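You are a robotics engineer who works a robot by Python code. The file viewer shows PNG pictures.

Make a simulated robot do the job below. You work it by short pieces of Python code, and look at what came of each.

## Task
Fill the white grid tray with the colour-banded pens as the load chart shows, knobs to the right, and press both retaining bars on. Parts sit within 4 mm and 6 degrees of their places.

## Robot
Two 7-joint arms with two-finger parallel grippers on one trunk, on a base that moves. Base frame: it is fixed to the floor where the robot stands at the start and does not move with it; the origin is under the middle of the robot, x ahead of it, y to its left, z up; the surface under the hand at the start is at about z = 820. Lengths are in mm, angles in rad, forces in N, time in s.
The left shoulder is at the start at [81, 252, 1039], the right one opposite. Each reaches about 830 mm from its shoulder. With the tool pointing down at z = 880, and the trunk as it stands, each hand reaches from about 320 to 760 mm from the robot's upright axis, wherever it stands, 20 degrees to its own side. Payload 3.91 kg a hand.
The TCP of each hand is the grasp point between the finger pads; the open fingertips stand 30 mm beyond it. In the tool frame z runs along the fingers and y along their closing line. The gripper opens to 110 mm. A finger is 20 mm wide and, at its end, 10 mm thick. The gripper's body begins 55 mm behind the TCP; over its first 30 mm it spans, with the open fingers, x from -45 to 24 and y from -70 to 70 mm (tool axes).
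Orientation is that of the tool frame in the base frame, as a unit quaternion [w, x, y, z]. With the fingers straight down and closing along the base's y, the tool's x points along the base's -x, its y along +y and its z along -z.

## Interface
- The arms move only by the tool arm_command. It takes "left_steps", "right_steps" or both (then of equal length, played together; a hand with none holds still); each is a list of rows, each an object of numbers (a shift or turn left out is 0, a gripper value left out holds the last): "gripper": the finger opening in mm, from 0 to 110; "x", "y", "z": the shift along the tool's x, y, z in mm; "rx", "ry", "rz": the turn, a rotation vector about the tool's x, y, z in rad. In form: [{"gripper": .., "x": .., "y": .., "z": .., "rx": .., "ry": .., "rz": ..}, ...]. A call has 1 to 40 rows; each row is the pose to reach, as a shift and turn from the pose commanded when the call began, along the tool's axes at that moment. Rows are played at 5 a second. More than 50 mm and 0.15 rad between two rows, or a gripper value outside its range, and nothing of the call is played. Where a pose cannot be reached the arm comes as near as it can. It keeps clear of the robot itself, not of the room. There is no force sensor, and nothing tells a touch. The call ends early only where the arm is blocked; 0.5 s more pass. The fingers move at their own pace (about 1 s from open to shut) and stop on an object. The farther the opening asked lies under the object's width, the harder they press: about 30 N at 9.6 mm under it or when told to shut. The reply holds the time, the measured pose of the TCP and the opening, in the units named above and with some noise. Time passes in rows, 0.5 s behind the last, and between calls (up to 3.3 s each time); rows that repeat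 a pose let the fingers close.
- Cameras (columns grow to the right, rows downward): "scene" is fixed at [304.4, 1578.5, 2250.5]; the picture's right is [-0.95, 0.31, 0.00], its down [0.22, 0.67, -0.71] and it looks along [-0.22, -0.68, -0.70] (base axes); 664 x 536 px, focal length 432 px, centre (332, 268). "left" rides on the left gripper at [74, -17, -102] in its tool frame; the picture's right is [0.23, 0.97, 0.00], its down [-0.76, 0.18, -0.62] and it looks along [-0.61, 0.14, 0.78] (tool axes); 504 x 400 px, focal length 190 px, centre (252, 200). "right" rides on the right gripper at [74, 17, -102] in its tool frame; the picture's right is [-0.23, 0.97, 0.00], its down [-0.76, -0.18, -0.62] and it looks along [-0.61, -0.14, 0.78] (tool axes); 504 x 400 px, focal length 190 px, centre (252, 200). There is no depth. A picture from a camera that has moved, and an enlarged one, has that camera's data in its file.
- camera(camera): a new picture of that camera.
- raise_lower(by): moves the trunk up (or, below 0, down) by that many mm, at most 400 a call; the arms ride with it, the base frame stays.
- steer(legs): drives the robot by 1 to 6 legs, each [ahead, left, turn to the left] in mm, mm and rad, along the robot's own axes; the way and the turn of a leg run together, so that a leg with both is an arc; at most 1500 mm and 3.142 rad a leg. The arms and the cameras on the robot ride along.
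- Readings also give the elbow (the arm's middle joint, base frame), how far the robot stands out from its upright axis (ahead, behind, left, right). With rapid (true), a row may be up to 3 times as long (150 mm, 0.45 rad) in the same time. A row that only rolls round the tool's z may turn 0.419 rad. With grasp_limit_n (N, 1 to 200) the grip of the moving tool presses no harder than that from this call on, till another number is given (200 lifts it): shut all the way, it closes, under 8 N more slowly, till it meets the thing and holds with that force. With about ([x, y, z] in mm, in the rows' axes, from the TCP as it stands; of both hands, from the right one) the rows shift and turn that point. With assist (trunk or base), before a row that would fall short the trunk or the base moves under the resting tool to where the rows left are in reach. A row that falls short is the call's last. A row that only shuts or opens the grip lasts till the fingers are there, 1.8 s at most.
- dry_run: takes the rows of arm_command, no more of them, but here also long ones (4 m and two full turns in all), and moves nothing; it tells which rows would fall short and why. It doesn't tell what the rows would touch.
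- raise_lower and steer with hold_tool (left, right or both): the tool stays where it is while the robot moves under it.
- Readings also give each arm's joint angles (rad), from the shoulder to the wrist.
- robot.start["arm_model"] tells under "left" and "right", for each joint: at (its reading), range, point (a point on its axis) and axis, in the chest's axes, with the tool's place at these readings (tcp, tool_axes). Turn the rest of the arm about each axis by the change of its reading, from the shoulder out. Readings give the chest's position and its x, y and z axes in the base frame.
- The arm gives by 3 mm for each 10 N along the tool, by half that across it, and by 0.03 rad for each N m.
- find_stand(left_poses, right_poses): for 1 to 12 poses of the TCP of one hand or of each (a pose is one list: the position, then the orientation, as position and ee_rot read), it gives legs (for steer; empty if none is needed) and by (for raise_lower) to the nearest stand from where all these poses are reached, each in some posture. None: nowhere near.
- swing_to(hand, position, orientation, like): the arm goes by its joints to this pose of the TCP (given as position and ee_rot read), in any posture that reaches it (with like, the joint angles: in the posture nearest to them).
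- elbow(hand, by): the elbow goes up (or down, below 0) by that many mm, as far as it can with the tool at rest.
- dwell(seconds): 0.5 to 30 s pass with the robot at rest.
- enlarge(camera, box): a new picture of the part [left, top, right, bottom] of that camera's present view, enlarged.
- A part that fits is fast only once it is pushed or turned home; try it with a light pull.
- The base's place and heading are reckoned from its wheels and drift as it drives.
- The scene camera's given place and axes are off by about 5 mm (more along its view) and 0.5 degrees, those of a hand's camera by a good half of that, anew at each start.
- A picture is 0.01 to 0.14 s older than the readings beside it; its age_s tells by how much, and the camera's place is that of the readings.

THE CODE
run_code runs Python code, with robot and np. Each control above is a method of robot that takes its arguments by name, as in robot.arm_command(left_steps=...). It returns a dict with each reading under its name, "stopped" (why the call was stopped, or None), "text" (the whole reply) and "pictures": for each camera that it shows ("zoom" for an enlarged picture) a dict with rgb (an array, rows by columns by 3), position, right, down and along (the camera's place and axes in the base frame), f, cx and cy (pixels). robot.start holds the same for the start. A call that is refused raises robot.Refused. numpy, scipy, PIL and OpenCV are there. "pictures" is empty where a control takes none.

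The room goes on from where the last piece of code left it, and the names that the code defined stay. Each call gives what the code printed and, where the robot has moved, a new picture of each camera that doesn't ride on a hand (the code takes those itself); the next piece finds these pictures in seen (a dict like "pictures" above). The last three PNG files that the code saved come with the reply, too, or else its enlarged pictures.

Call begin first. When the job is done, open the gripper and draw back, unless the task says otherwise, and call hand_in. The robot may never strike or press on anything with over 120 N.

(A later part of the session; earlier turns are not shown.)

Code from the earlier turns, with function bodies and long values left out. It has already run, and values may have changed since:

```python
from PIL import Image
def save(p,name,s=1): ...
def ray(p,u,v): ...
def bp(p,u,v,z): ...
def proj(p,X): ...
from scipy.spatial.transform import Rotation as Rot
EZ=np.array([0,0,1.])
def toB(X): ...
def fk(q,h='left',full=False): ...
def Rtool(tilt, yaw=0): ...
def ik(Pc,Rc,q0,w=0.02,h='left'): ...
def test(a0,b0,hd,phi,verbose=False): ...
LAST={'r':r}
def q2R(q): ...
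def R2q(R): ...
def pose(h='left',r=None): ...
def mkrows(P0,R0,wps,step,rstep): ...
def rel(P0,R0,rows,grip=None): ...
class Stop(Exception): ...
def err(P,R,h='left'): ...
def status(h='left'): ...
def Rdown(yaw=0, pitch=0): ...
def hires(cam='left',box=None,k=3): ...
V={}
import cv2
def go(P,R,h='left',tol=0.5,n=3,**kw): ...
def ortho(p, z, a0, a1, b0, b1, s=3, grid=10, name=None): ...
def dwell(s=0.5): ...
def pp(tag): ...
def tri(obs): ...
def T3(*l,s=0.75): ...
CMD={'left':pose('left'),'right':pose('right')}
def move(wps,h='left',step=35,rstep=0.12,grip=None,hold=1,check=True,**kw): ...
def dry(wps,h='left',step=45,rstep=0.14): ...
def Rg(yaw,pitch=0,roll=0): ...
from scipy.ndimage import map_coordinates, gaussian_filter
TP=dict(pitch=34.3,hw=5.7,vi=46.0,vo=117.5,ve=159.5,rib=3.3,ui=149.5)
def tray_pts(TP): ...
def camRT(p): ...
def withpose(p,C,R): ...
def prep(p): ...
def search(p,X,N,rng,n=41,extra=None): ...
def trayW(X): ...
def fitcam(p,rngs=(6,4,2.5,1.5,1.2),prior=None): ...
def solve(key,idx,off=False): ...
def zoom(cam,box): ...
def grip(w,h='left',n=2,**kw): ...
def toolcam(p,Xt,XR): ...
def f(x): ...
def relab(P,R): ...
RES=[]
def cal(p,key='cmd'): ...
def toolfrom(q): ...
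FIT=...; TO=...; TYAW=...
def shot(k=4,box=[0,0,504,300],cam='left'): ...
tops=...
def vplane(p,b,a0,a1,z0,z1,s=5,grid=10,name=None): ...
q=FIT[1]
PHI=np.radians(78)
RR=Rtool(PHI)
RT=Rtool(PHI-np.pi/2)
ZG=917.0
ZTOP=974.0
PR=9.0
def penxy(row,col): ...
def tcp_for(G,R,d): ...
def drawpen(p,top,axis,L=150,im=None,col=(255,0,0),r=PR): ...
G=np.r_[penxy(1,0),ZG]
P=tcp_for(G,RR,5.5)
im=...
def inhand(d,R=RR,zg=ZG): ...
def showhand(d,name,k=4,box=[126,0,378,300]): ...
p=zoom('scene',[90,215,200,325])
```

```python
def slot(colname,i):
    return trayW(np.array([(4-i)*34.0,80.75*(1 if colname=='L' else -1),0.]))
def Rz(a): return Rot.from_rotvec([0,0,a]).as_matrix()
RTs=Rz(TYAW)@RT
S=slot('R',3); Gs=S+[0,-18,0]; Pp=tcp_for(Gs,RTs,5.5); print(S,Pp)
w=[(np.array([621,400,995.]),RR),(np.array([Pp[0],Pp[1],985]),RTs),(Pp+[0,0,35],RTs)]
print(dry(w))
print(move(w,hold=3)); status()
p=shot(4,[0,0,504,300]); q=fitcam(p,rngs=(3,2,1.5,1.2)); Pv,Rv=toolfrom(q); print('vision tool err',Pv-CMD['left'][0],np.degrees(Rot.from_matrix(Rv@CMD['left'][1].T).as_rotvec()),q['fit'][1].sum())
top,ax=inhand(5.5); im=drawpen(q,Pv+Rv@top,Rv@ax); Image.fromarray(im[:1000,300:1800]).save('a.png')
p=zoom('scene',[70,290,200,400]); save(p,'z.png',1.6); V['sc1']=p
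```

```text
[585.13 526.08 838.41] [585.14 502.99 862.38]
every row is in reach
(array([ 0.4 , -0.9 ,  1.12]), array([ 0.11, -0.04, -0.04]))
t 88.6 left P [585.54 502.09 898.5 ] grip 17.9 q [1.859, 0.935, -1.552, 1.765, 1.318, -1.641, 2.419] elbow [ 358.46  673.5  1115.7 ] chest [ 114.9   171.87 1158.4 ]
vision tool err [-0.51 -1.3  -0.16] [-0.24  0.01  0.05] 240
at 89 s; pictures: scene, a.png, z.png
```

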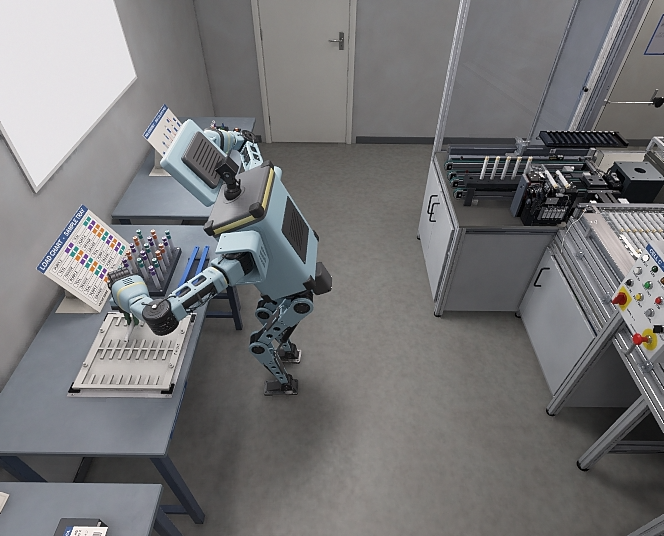

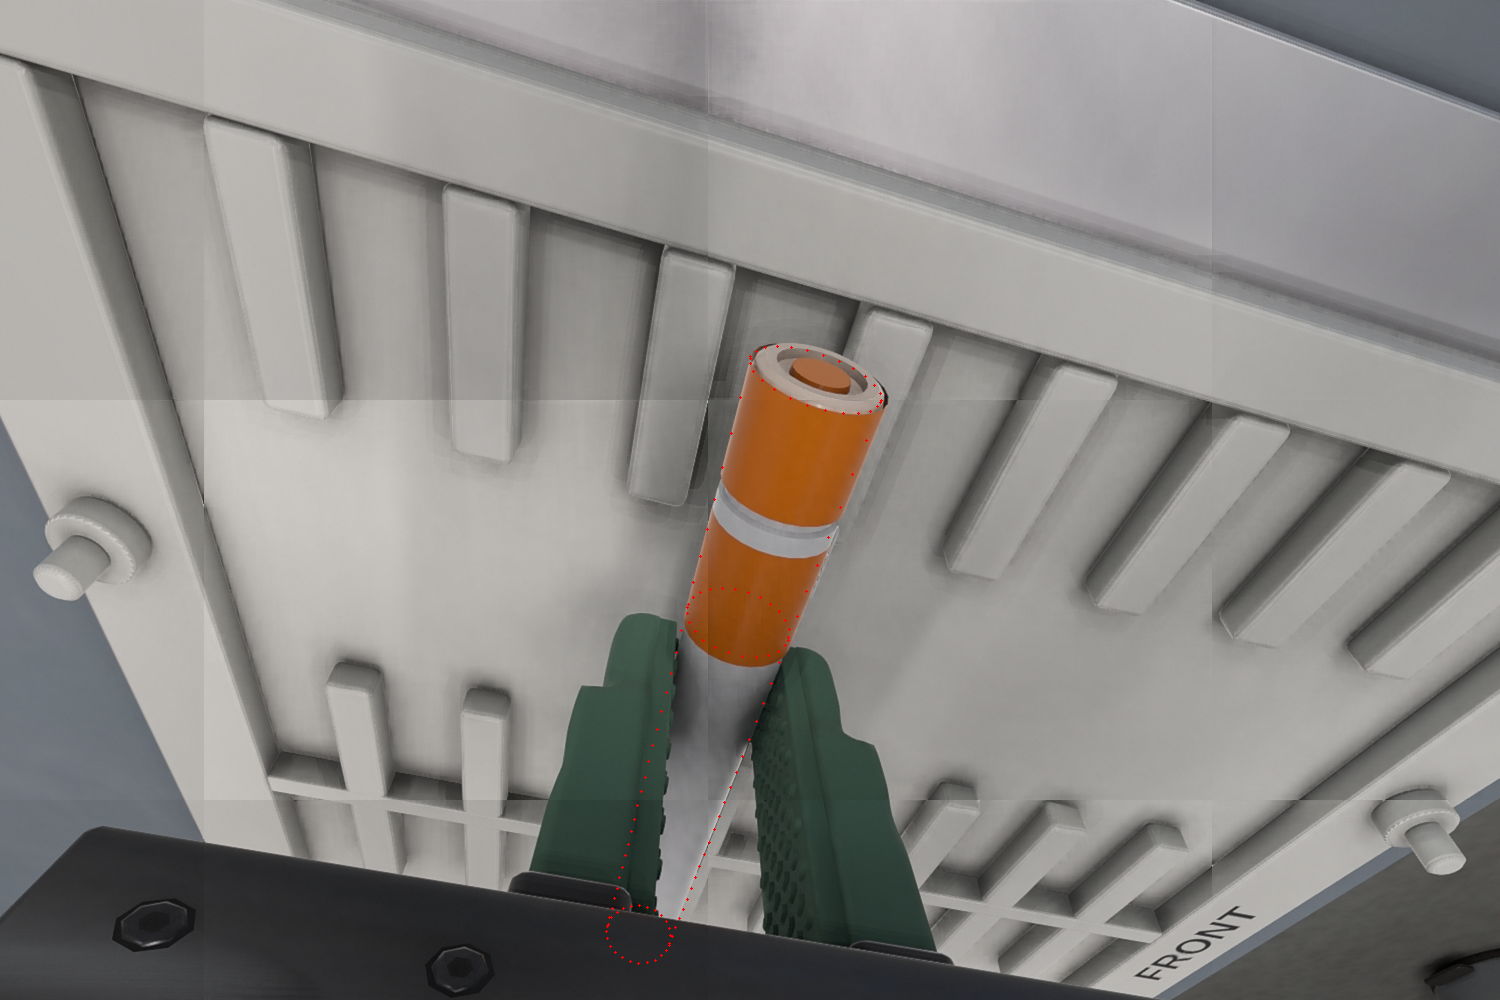

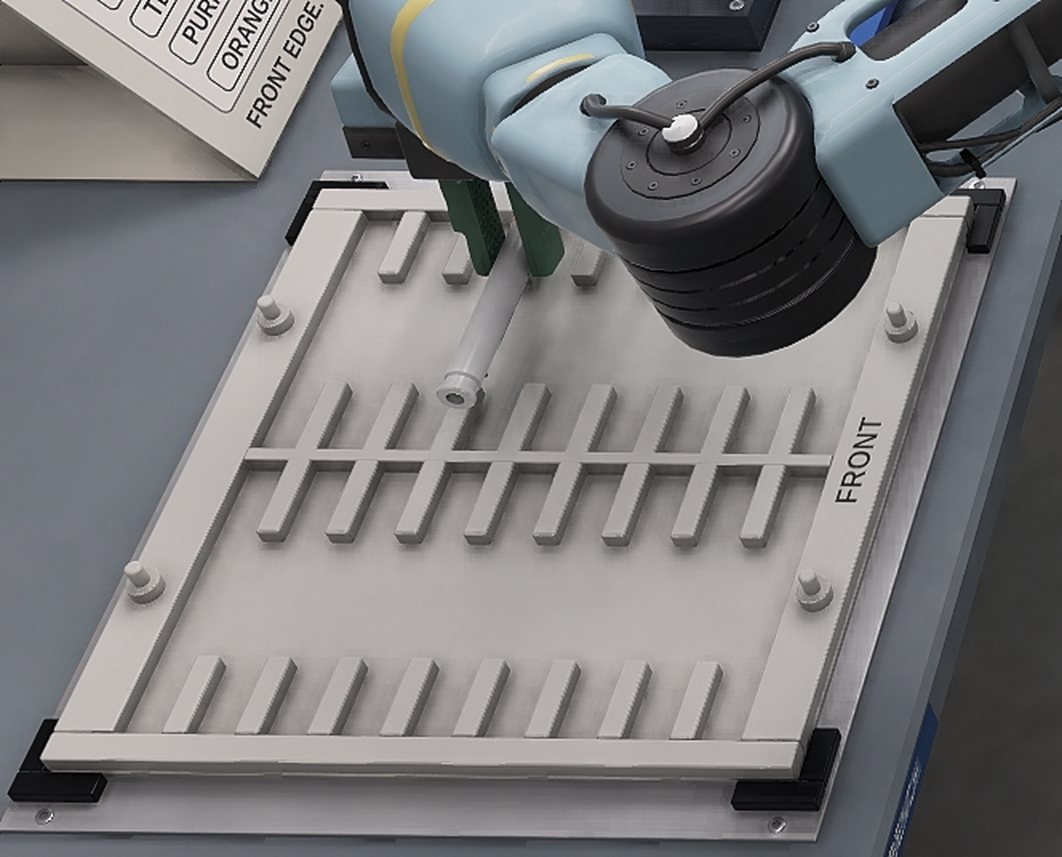

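```python
sc=zoom('scene',[72,300,197,400])
SCoff=np.array([-4.5,-3.5,-2.0])
sc0=withpose(sc,sc['position']+SCoff,camRT(sc)[1])
scq=fitcam(sc0,rngs=(6,6,5,4,3,2.5),prior=0.02); print(scq['fit'][1].sum(),np.median(np.abs(scq['fit'][0])),scq['position']-sc['position'])
SCC,SCR=camRT(scq)
def scal(p): return withpose(p,SCC,SCR)
s1=scal(V['sc1']); o,d=ray(s1,458.5/1.6,397.5/1.6)
T0=Pv+Rv@top; A=Rv@ax
sol=np.linalg.lstsq(np.stack([d,A],1),T0-o,rcond=None)[0]; print('pen length',sol[1],'miss',o+d*sol[0]-(T0-A*sol[1]))
im=drawpen(s1,T0,A); X,N,K=tray_pts(TP)
for u,v in proj(s1,trayW(X)): cv2.circle(im,(int(u),int(v)),0,(0,0,255),-1)
Image.fromarray(im).resize((1328,1072),Image.LANCZOS).save('z.png')
a=ortho(q,TO[2],560,640,425,475,s=10,grid=5); b=ortho(FIT[1],TO[2],560,640,425,475,s=10,grid=5); c=ortho(FIT[0],TO[2],560,640,425,475,s=10,grid=5)
Image.fromarray(np.hstack([a,b,c])).save('a.png'); print(q['position'],FIT[1]['position'],FIT[0]['position'])
```

```text
370 0.18515293162820556 [ -1.24 -14.01  -9.31]
pen length 145.63910792023245 miss [0.12 0.   0.07]
[602.6  412.21 980.38] [ 638.87  455.08 1014.89] [ 558.5   517.09 1046.15]
at 89 s; pictures: z.png, a.png
```

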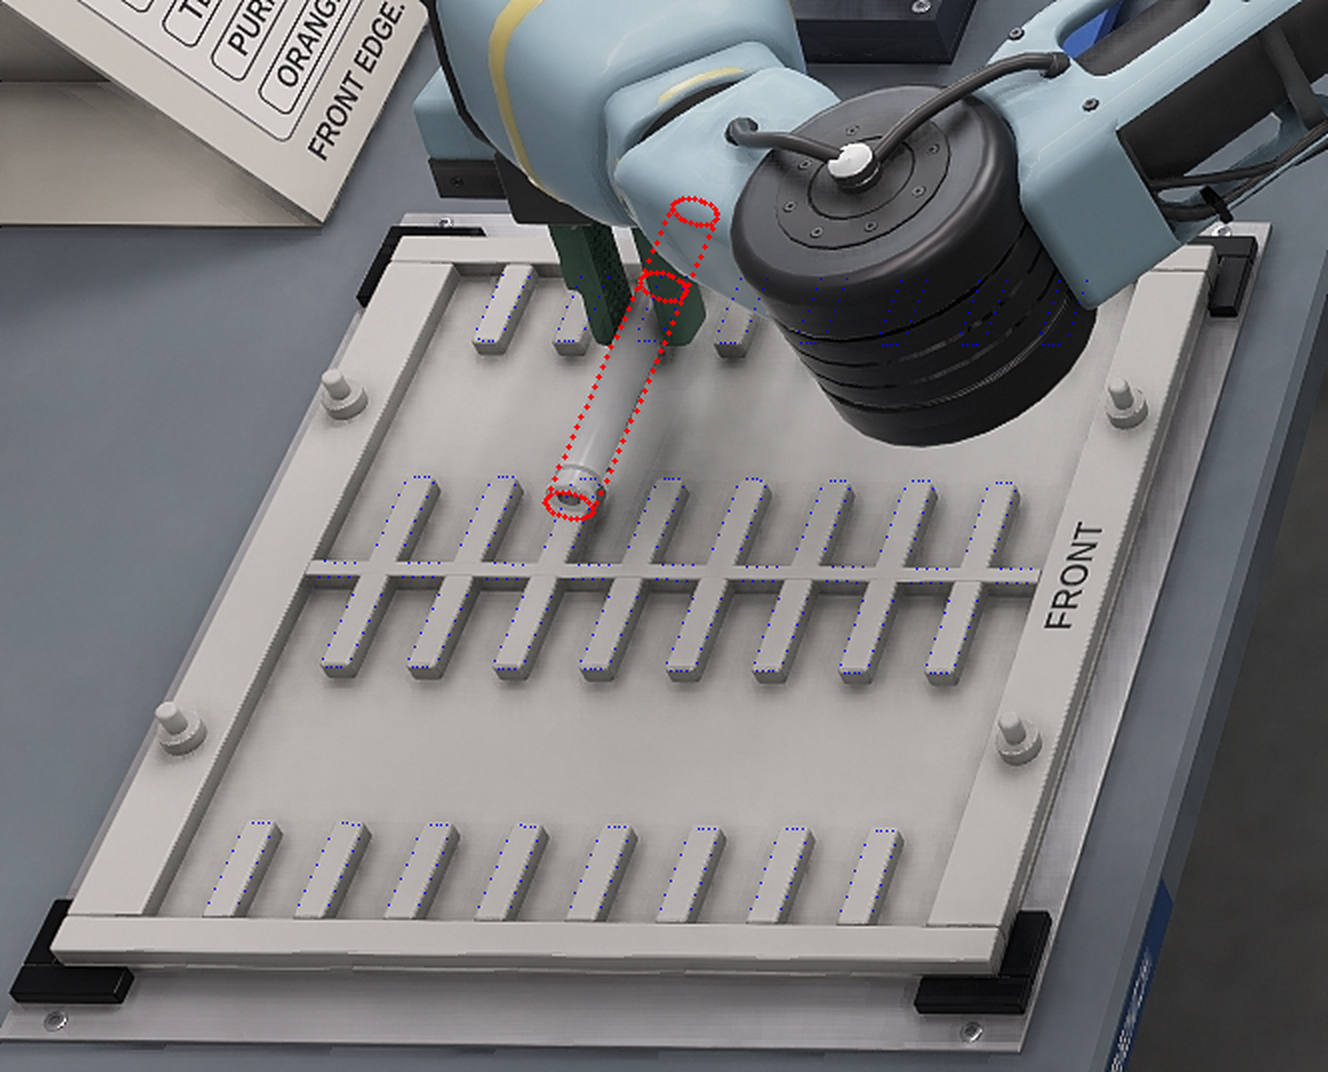

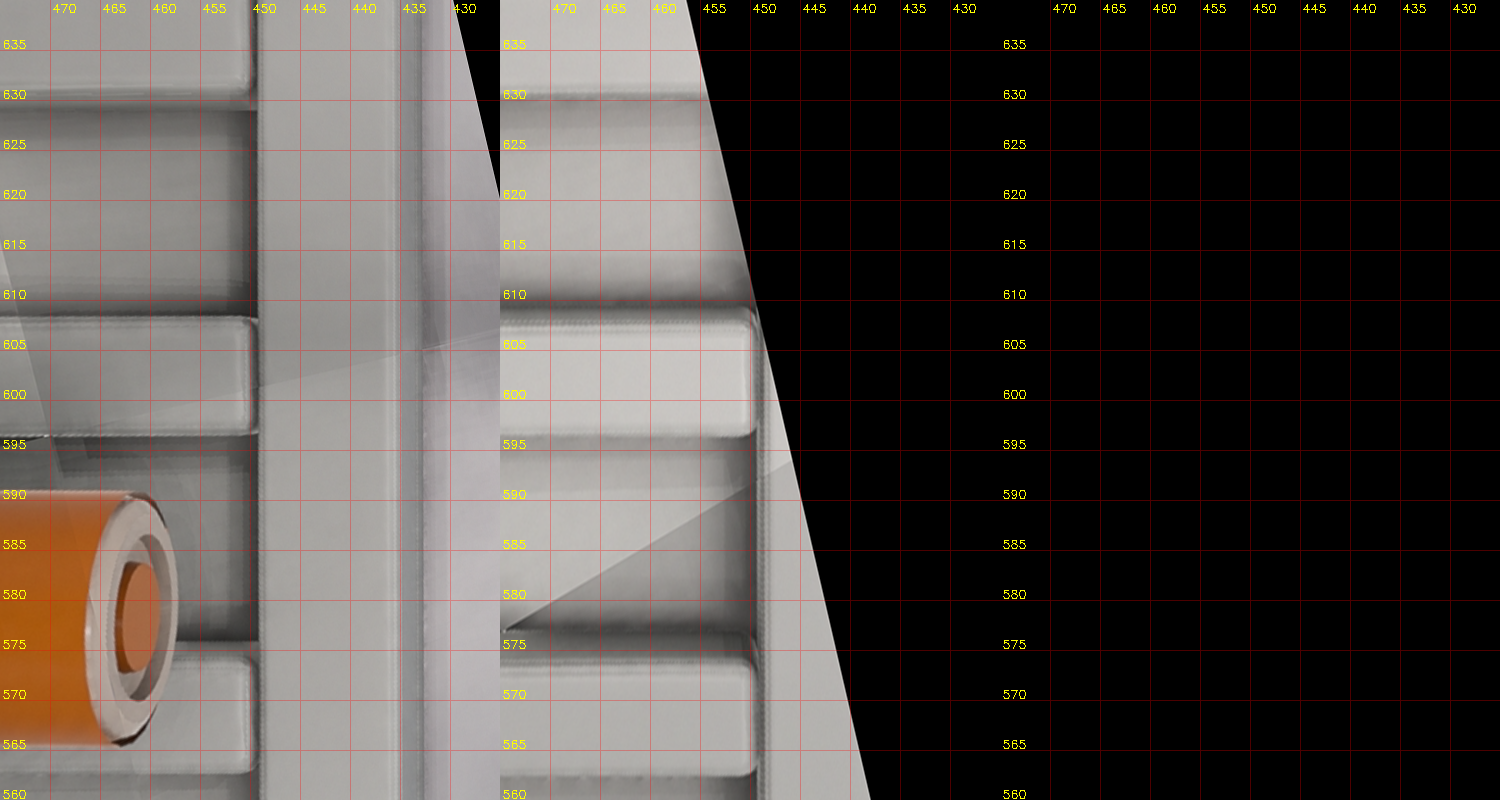

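```python
def slot(colname,i):
    return trayW(np.array([(4-i)*34.0,80.5*(1 if colname=='L' else -1),0.]))
GOFF=-16.7
S=slot('R',3); Pp=tcp_for(S+[0,GOFF,0],RTs,5.5); ev=Pv-CMD['left'][0]; Pc=Pp-ev
print(move([(Pc+[0,0,12],RTs,12),(Pc+[0,0,1],RTs,4)],hold=2))
p=shot(3,[0,0,504,266]); q=fitcam(p,rngs=(3,2,1.5,1.2)); Pv,Rv=toolfrom(q); print('vision vs seat',Pv-Pp,np.degrees(Rot.from_matrix(Rv@RTs.T).as_rotvec()),q['fit'][1].sum())
im=drawpen(q,Pv+Rv@top,Rv@ax,L=147); Image.fromarray(im).save('a.png')
print(grip(24,n=2))
print(move([(Pc+[0,0,15],RTs,7),(Pc+[0,0,40],RTs,15)],hold=2))
p=shot(3,[0,0,504,266]); q=fitcam(p,rngs=(3,2,1.5,1.2)); im=drawpen(q,S+[0,-73.5,0],np.array([0,-1.,0]),L=147); Image.fromarray(im).save('b.png')
p=zoom('scene',[70,290,200,400]); save(p,'z.png',1.6)
```

```text
(array([ 2.02, -1.33,  0.57]), array([-0.09,  0.08,  0.07]))
vision vs seat [0.98 1.12 0.73] [ 0.11 -0.23 -0.16] 162
23.4
(array([ 0.96, -0.11,  0.77]), array([ 0.01,  0.03, -0.03]))
at 92 s; pictures: scene, a.png, b.png, z.png
```

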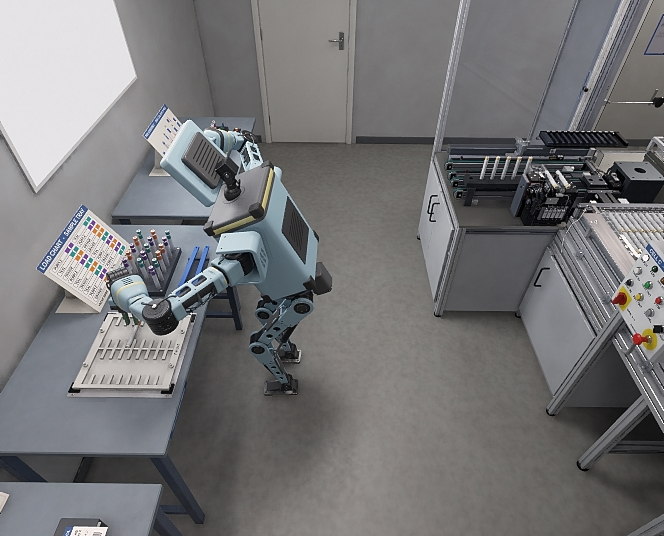

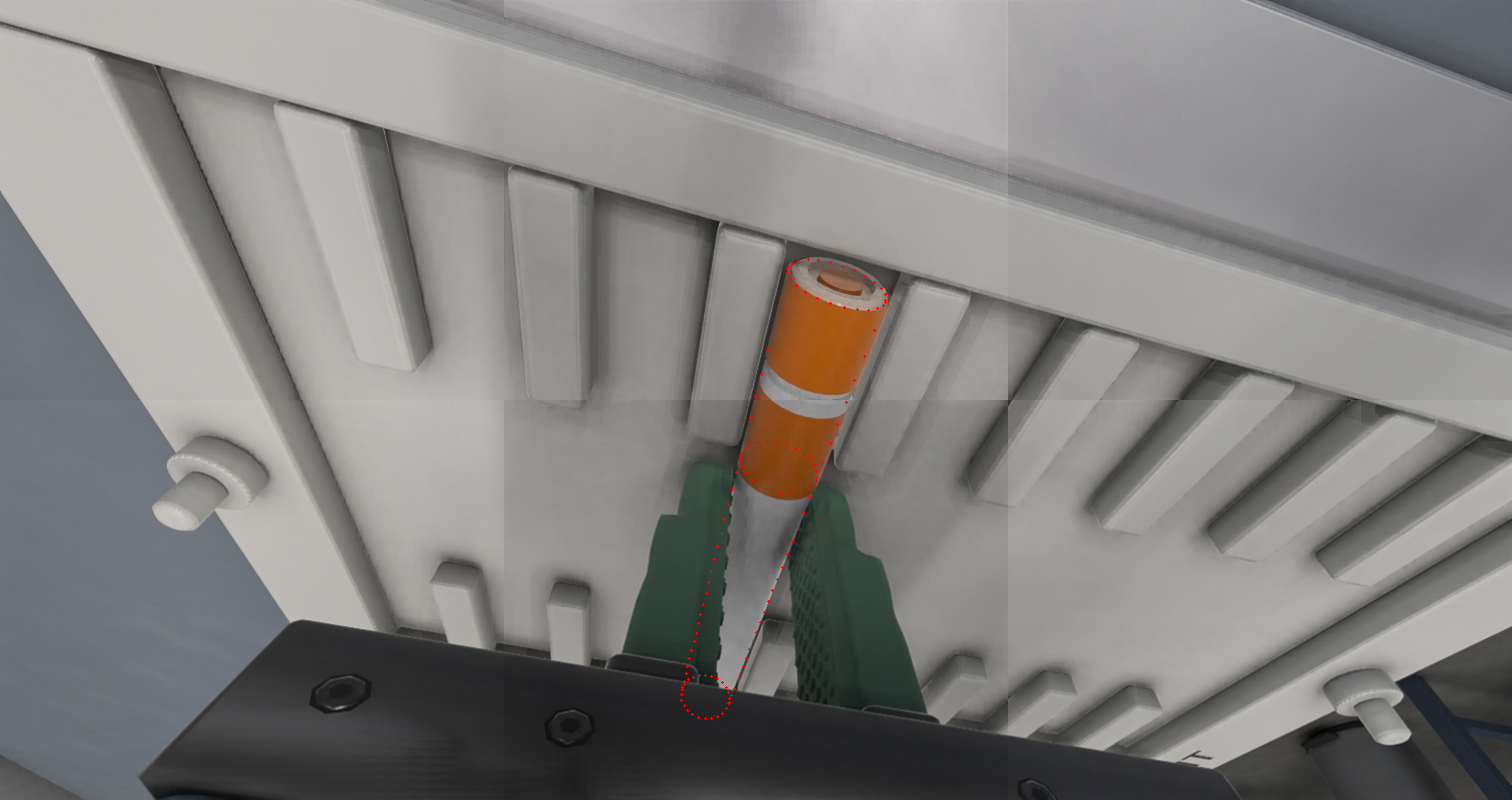

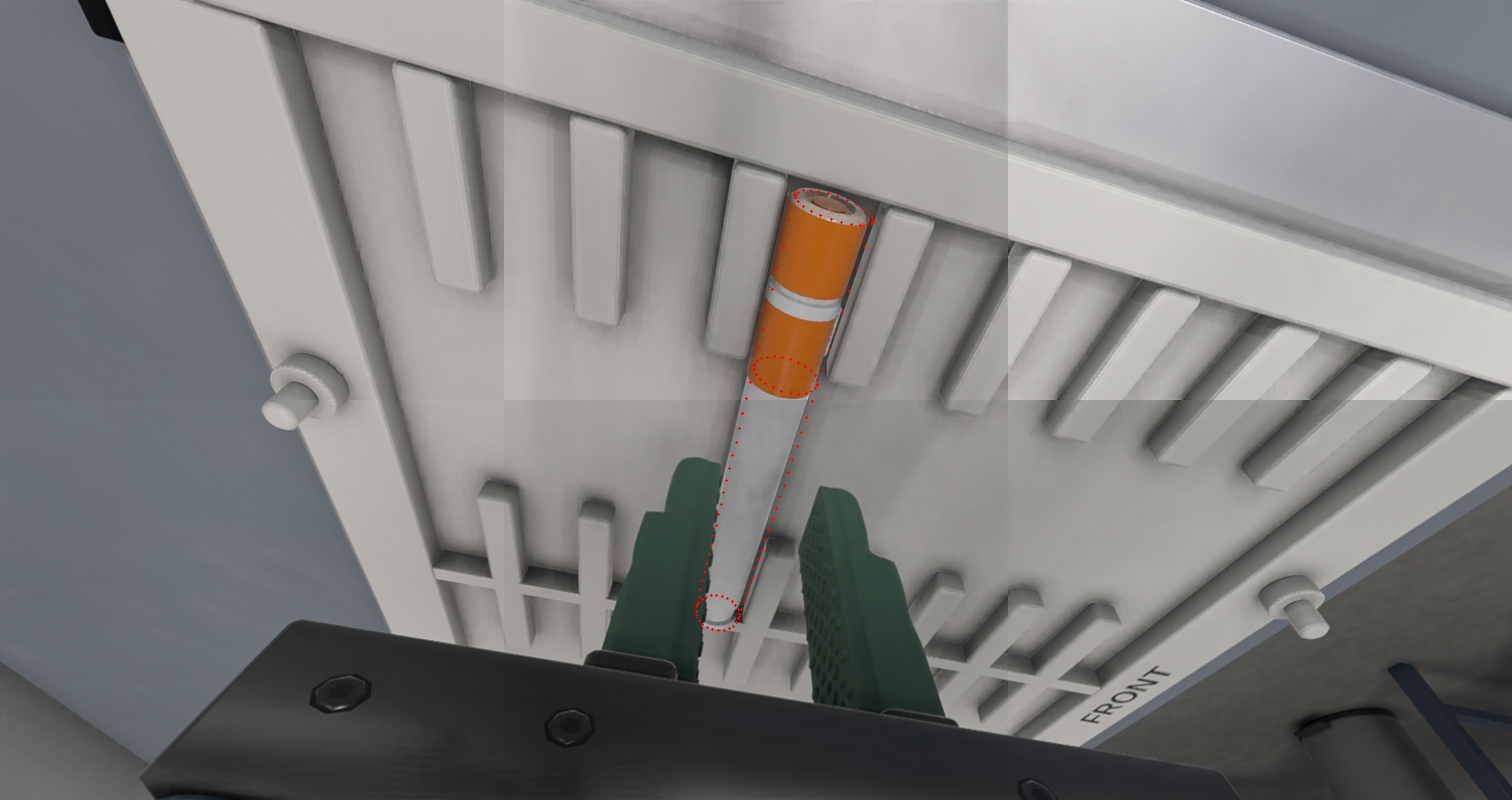

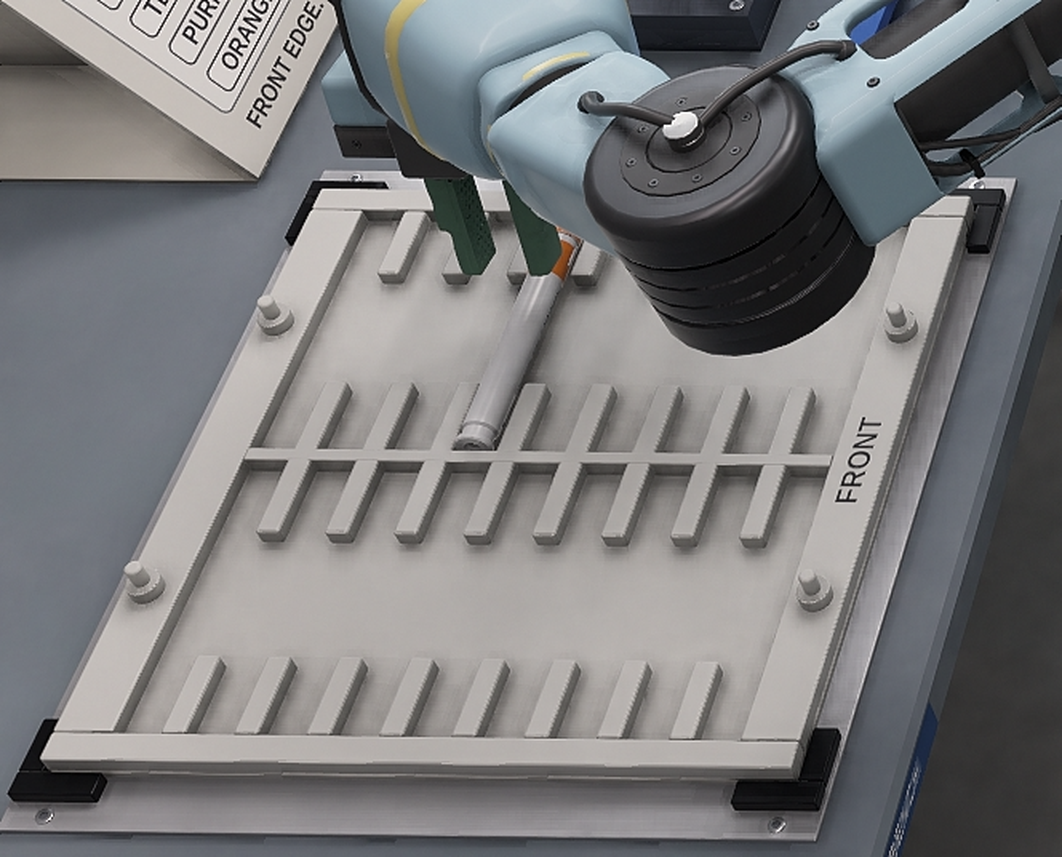

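```python
RACK={0:'PTOOPT',1:'OTPTPO',2:'TPOPOT'}
CHART={'L':'PTOPTOTPO','R':'TPOOTPOPT'}
DONE={('R',3):(1,0)}
def colour_at(p,X,rad=4):
    u,v=proj(p,X); u,v=int(u),int(v); c=np.asarray(p['rgb'])[v-rad:v+rad+1,u-rad:u+rad+1].reshape(-1,3).mean(0)
    h,s,val=cv2.cvtColor(np.uint8([[c]]),cv2.COLOR_RGB2HSV)[0,0]
    if s<70: return '-'
    return 'O' if h<25 else 'T' if 75<h<100 else 'P' if 120<h<150 else '?'
def safe(wps,**kw):
    d=dry(wps)
    if d!='every row is in reach': raise Stop(d)
    return move(wps,**kw)
HAND={}
def pen_offsets(p,top,ax):
    # colour-edge offsets (mm) of the held pen against the model: both flanks of knob and band, and the band's end
    rgb=np.asarray(p['rgb']).astype(np.float32); chroma=gaussian_filter((rgb.max(2)-rgb.min(2))/(rgb.max(2)+10),0.8)
    c=np.array(p['position']); w=(top-c)-((top-c)@ax)*ax; D=np.linalg.norm(w); w/=D; s=np.cross(ax,w); al=np.arcsin(PR/D)
    out=[]
    def edge(X,Nn):
        t=np.linspace(-3,3,61); uv=proj(p,X[None]+t[:,None]*Nn[None])-0.5
        g=map_coordinates(chroma,[uv[:,1],uv[:,0]],order=1); return t[(-np.gradient(g)).argmax()]
    for ts in ((5,8,11),(27,30,33)):
        e=[np.median([edge(top-ax*t+PR*(sg*np.cos(al)*s-np.sin(al)*w),sg*s) for t in ts]) for sg in (-1,1)]
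        out.append((e[1]-e[0])/2)
    out.append(edge(top-ax*41-w*PR,-ax)); out.append(edge(top-ax*17-w*PR,-ax))
    return np.array(out)
def pick(row,col,d=5.5,zg=917.):
    G=np.r_[penxy(row,col),zg]; P=tcp_for(G,RR,d); P0,R0=CMD['left']
    w=[]
    if P0[1]>430: w=[(np.array([P0[0],P0[1],975.]),R0),(np.array([P[0],400,995.]),RR)]
    w+=[(P+[0,45,50],RR),(P+[0,30,0],RR,18)]
    safe(w,grip=40,hold=2)
    el=toB(LAST['r']['left_elbow'])
    if el[2]<960: raise Stop('elbow low %s'%el)
    p=shot(2,[126,0,378,200]); seen_=colour_at(p,np.r_[penxy(row,col)+[0,9],ZTOP-8])
    off=pen_offsets(p,np.r_[penxy(row,col),ZTOP],EZ)
    if seen_!=RACK[row][col]: save(p,'a.png'); raise Stop('colour '+seen_)
    safe([(P,RR,12)],hold=2)
    g=grip(0,n=2,grasp_limit_n=20)
    if not 16.5<g<19.5: raise Stop('grip %s'%g)
    safe([(P+[0,0,30],RR,8),(P+[0,0,55],RR,15)],hold=0)
    HAND.update(d=d,zg=zg,c=RACK[row][col],src=(row,col))
    print('picked',row,col,seen_,'grip',LAST['r']['left_gripper_width'],'elbow',el,'rack off',off,'q',LAST['r']['left_joint angles'])
def vis():
    p=shot(3,[0,0,504,266]); q=fitcam(p,rngs=(3,2,1.5,1.2),prior=0.15); Pv,Rv=toolfrom(q); return q,Pv,Rv
def hover(cn,i):
    assert CHART[cn][i]==HAND['c'] and (cn,i) not in DONE
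    d,zg=HAND['d'],HAND['zg']; S=slot(cn,i); Pp=tcp_for(S+[0,-(73.7-(ZTOP-zg)),0],RTs,d); P0,R0=CMD['left']
    safe([(np.array([P0[0],400,995.]),RR),(np.array([Pp[0],Pp[1],975]),RTs),(Pp+[0,0,40],RTs),(Pp+[0,0,16],RTs,8)],hold=3)
    q,Pv,Rv=vis(); ev=Pv-CMD['left'][0]; top,ax=inhand(d,zg=zg); off=pen_offsets(q,Pv+Rv@top,Rv@ax)
    im=drawpen(q,Pv+Rv@top,Rv@ax,L=147)
    HAND.update(Pp=Pp,ev=ev,slot=(cn,i),im=im,off=off)
    print(' hover',cn,i,'vision err',ev,np.degrees(Rot.from_matrix(Rv@RTs.T).as_rotvec()),q['fit'][1].sum(),'in-hand off',off,'q',LAST['r']['left_joint angles'])
    if np.abs(ev).max()>3.5 or q['fit'][1].sum()<60 or not 16.5<LAST['r']['left_gripper_width']<19.5: Image.fromarray(im).save('a.png'); raise Stop('check hover')
def setdown():
    cn,i=HAND['slot']; d=HAND['d']; Pc=HAND['Pp']-HAND['ev']
    h=1.0 if 0<i<8 else d*0.978+2.08+0.7
    safe([(Pc+[0,0,12],RTs,4),(Pc+[0,0,h],RTs,4)],hold=2)
    p0=shot(2,[126,0,378,200])
    grip(23.5,n=2)
    safe([(Pc+[0,0,h+14],RTs,7),(Pc+[0,0,45],RTs,15)],hold=2)
    q,Pv,Rv=vis(); S=slot(cn,i); A=Rz(TYAW)@np.array([0,-1.,0]); off=pen_offsets(q,S+A*73.5,A)
    im=drawpen(q,S+A*73.5,A,L=147); DONE[(cn,i)]=HAND['src']
    print(' placed',cn,i,'offset in pocket',off,colour_at(q,S+A*65+[0,0,9]))
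    return np.hstack([HAND['im'][100:750,500:1050],im[100:750,500:1050]])
pick(2,0,d=4,zg=921); hover('R',0); Image.fromarray(HAND['im']).save('a.png')
p=zoom('scene',[70,290,200,400]); save(p,'z.png',1.6)
```

```text
picked 2 0 T grip 17.6 elbow [ 387.47  589.57 1005.5 ] rack off [ 1.   -1.05  0.7  -1.1 ] q [1.504, 0.634, -1.021, 1.157, 2.436, -1.171, 1.695]
 hover R 0 vision err [-0.44  3.35 -2.62] [-0.46  0.06  0.29] 174 in-hand off [-0.2 -0.2  2.3  0.1] q [1.908, 0.672, -1.651, 1.227, 1.37, -1.518, 2.168]
at 107 s; pictures: scene, a.png, z.png
```

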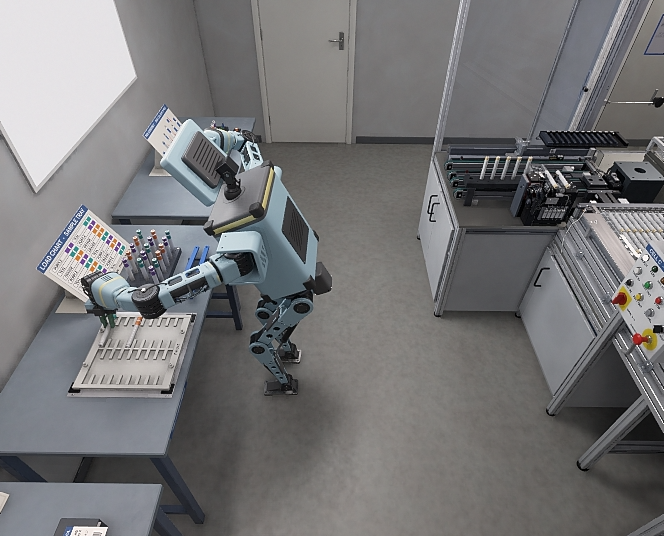

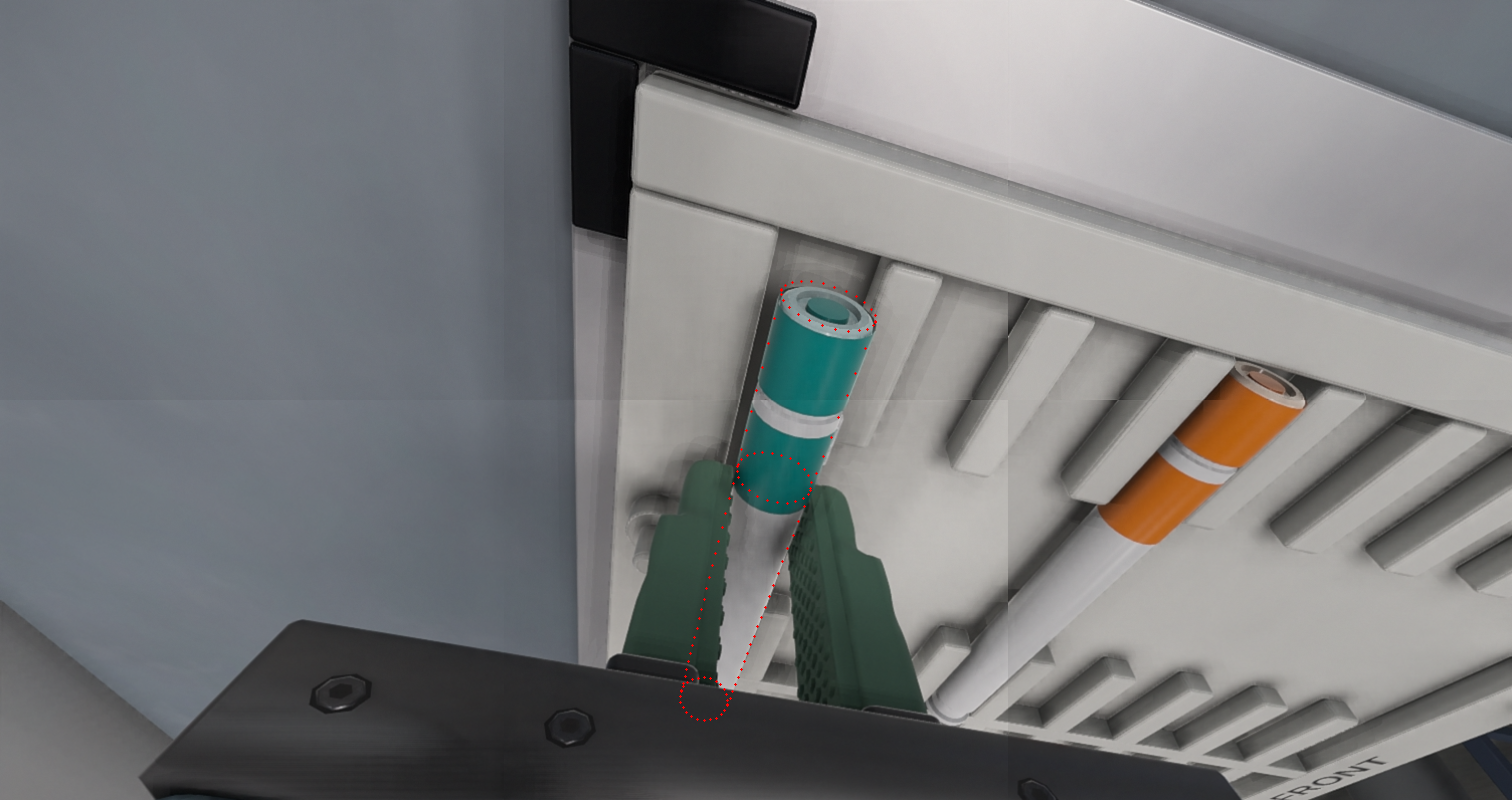

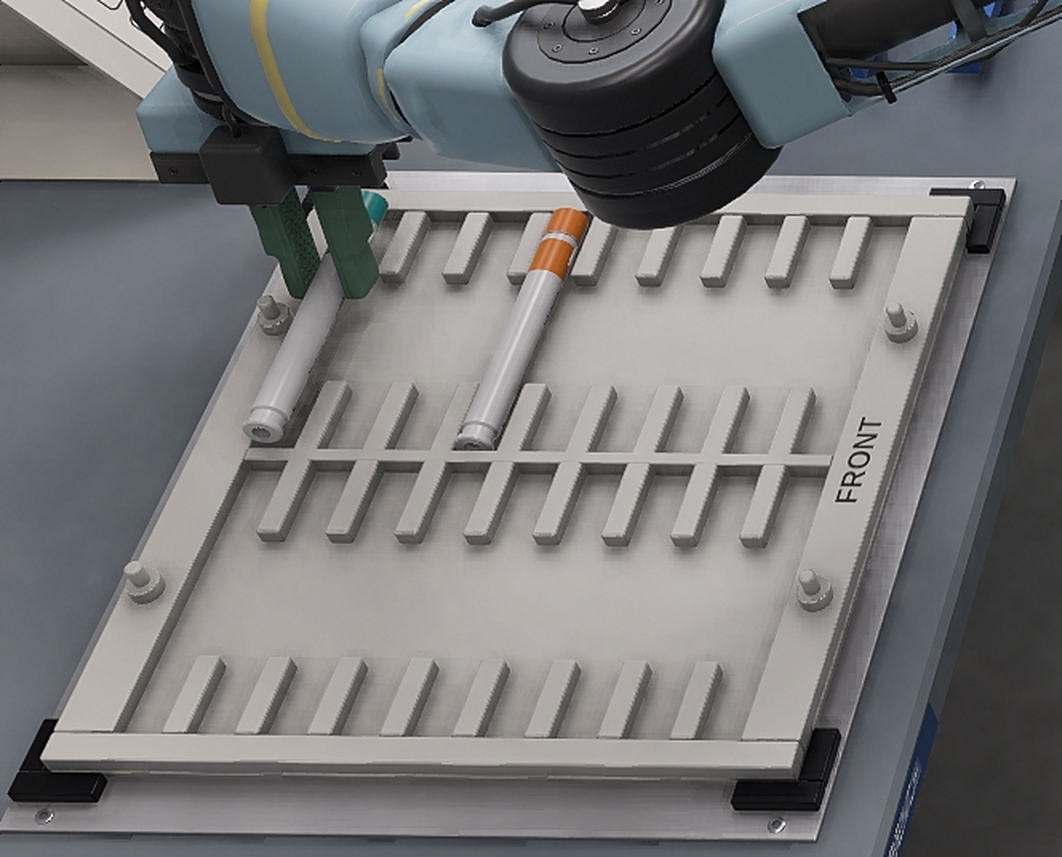

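```python
for x in RES[-14:]: print(x[1],x[3],x[4])
def overlay(q):
    im=np.array(q['rgb']).copy(); X,N,K=tray_pts(TP)
    for (u,v),ok in zip(proj(q,trayW(X)),q['fit'][1]):
        if 0<u<3000 and 0<v<3000: cv2.circle(im,(int(u),int(v)),1,(0,0,255) if ok else (255,0,0),-1)
    return im
dwell(1); print(err(*CMD['left']))
q,Pv,Rv=vis(); print(Pv-CMD['left'][0],np.median(np.abs(q['fit'][0]))); Image.fromarray(overlay(q)).save('a.png')
```

```text
[ 610.  200. 1080.] [ 2.55 -0.29  0.8 ] [ 0.27  0.06 -0.07]
[ 620.  190. 1080.] [0.83 1.35 0.  ] [ 0.29 -0.29  0.  ]
[ 622.  400. 1000.] [0.24 0.71 0.3 ] [-0.03  0.15  0.07]
[621.5  354.96 972.09] [-1.93  2.21  0.51] [-0.28  0.2   0.15]
[621.5  344.96 922.09] [1.38 1.08 0.11] [-0.22  0.16  0.1 ]
[621.5  309.96 922.09] [ 0.69 -0.33 -0.69] [-0.22  0.16  0.1 ]
[621.5  309.96 977.09] [-0.53  1.37 -0.29] [0.17 0.28 0.16]
[585.14 502.99 897.38] [ 0.4  -0.9   1.12] [ 0.11 -0.04 -0.04]
[585.65 505.85 863.53] [ 2.02 -1.33  0.57] [-0.09  0.08  0.07]
[585.65 505.85 902.53] [ 0.96 -0.11  0.77] [ 0.01  0.03 -0.03]
[687.4  341.43 926.41] [ 1.37 -0.31  0.89] [-0.09 -0.24  0.22]
[687.4  311.43 926.41] [ 0.14 -0.24  1.39] [ 0.06 -0.15  0.18]
[687.4  311.43 981.41] [-0.66  0.55  0.29] [ 0.25 -0.17  0.11]
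[687.14 500.45 879.84] [ 0.29  2.45 -1.14] [-0.24  0.04  0.22]
(array([ 0.35,  2.26, -0.94]), array([-0.24,  0.04,  0.22]))
[-0.36  3.19 -2.3 ] 0.2247714256503842
at 108 s; pictures: scene, a.png
```

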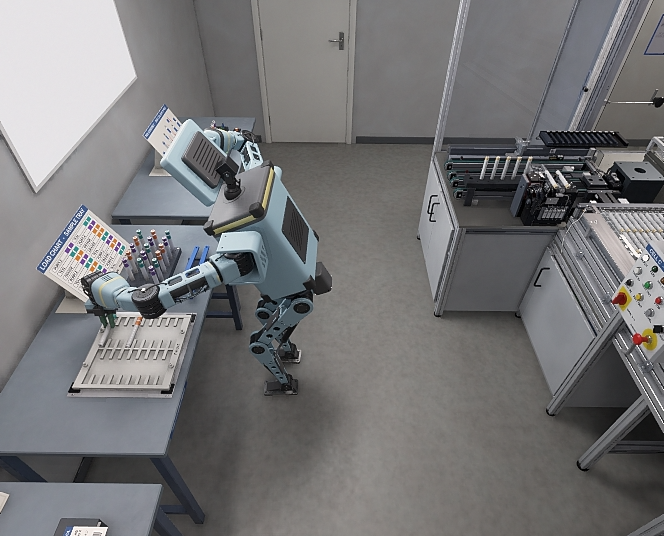

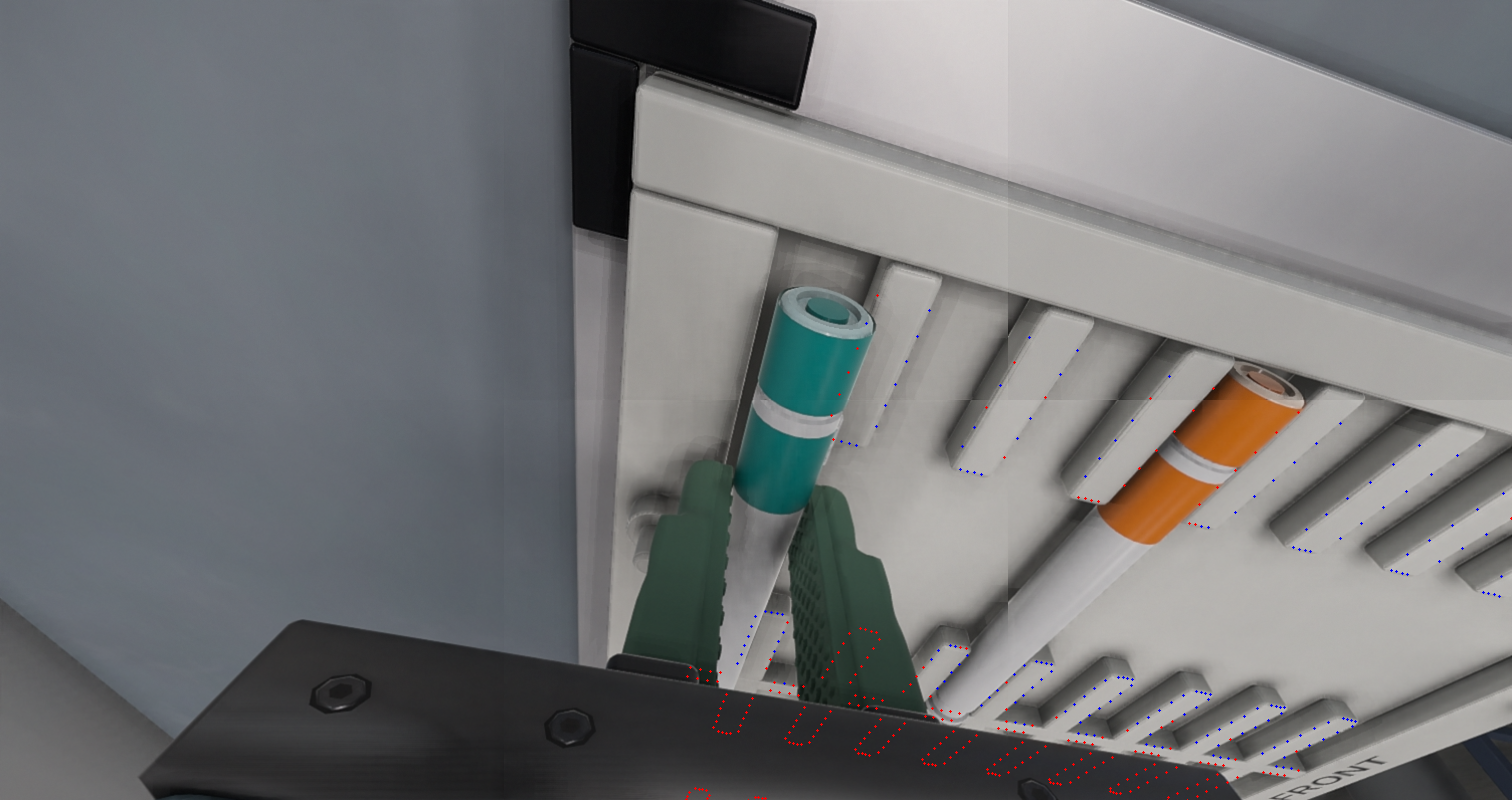

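```python
_tp=tray_pts
def tray_pts(TP):
    X,N,K=_tp(TP); X=list(X);N=list(N);K=list(K)
    for k in range(9):
        for du in (-7,-3.5,0,3.5,7):
            for sv in (-1,1): X.append(((k-4)*34+du,sv*157.5,0));N.append((0,-sv,0));K.append(4)
    for v in np.arange(10,152,8):
        for su in (-1,1):
            for sv in (-1,1): X.append((su*147.4,sv*v,0));N.append((-su,0,0));K.append(5)
    return np.array(X,float),np.array(N,float),np.array(K)
F2=[fitcam(q_,rngs=(1.5,1.2)) for q_ in FIT]; X,N,K=tray_pts(TP)
for kk in range(6): 
    rr=np.concatenate([q_['fit'][0][K[q_['fit'][1]]==kk] for q_ in F2]); print(kk,len(rr),np.median(rr).round(2))
for nm in ('g1','g2'):
    p=V[nm]; P_,R_=p['cmd']; top,ax=inhand(5.5); print(nm,pen_offsets(p,P_+R_@top,R_@ax))
q,Pv,Rv=vis(); print(Pv-CMD['left'][0],np.degrees(Rot.from_matrix(Rv@RTs.T).as_rotvec()),np.median(np.abs(q['fit'][0])))
top,ax=inhand(4,zg=921); print(pen_offsets(q,Pv+Rv@top,Rv@ax))
```

```text
0 3806 -0.01
1 783 -0.04
2 539 0.12
3 766 0.0
4 213 -0.85
5 569 -0.09
g1 [-0.65 -0.35  1.   -1.3 ]
g2 [-0.6  -0.35  1.   -1.3 ]
[-0.24  2.67 -2.  ] [-0.37 -0.02  0.15] 0.3063779917114307
[-0.2 -0.2  2.3  0.1]
at 108 s; pictures: 344_zoom.png, 345_zoom.png, 346_zoom.png
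```

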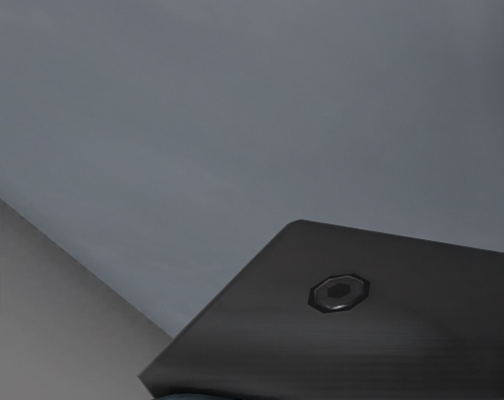

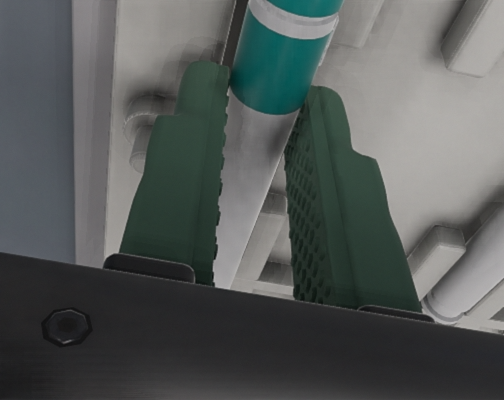

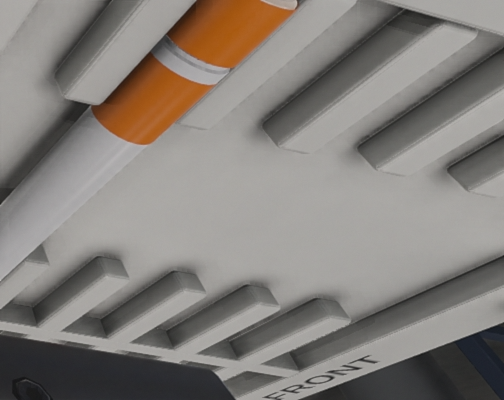

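```python
def correct(n=2,hh=15):
    d,zg=HAND['d'],HAND['zg']; top,ax=inhand(d,zg=zg)
    for k in range(n+1):
        q,Pv,Rv=vis(); off=pen_offsets(q,Pv+Rv@top,Rv@ax)
        ev=0.75*(Pv-CMD['left'][0])+0.25*err(*CMD['left'])[0]
        axial=np.clip(((off[2]-1.0)+(off[3]+1.3))/2,-3,3)
        HAND['ev']=ev+[0,axial,0]
        resid=CMD['left'][0]+HAND['ev']-HAND['Pp']
        print('  corr: err',ev,'axial',axial.round(2),'resid',resid,'n',q['fit'][1].sum(),'off',off)
        HAND['im']=drawpen(q,Pv+Rv@top,Rv@ax,L=147)
        if np.abs(ev).max()>4.5 or q['fit'][1].sum()<60 or np.abs(off[:2]).max()>1.6 or abs(axial)>2.8 or not 16.5<LAST['r']['left_gripper_width']<19.5:
            Image.fromarray(HAND['im']).save('a.png'); raise Stop('check hover')
        if k==n or (abs(resid[0])<0.9 and abs(resid[1])<1.1): break
        safe([(HAND['Pp']-HAND['ev']+[0,0,hh],RTs,4)],hold=2)
def hover(cn,i):
    assert CHART[cn][i]==HAND['c'] and (cn,i) not in DONE
    d,zg=HAND['d'],HAND['zg']; S=slot(cn,i); Pp=tcp_for(S+[0,-(73.7-(ZTOP-zg)),0],RTs,d); P0,R0=CMD['left']
    safe([(np.array([P0[0],400,995.]),RR),(np.array([Pp[0],Pp[1],975]),RTs),(Pp+[0,0,45],RTs),(Pp+[0,0,19],RTs,8)],hold=3)
    HAND.update(Pp=Pp,slot=(cn,i)); print(' hover',cn,i,'q',LAST['r']['left_joint angles'])
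    correct()
correct(); im=setdown(); Image.fromarray(im).save('a.png')
p=zoom('scene',[70,290,200,400]); save(p,'z.png',1.6)
```

```text
corr: err [-0.13  2.54 -2.25] axial 1.35 resid [-0.13  3.89 13.75] n 189 off [-0.2 -0.2  2.3  0.1]
  corr: err [ 0.11  0.92 -1.26] axial 1.35 resid [ 0.24 -1.62 15.99] n 188 off [-0.2 -0.2  2.3  0.1]
  corr: err [-0.08  1.66 -1.06] axial 1.35 resid [-0.19  0.74 15.2 ] n 192 off [-0.2  -0.15  2.3   0.1 ]
 placed R 0 offset in pocket [-0.55 -0.55 -0.7  -2.6 ] T
at 113 s; pictures: scene, a.png, z.png
```

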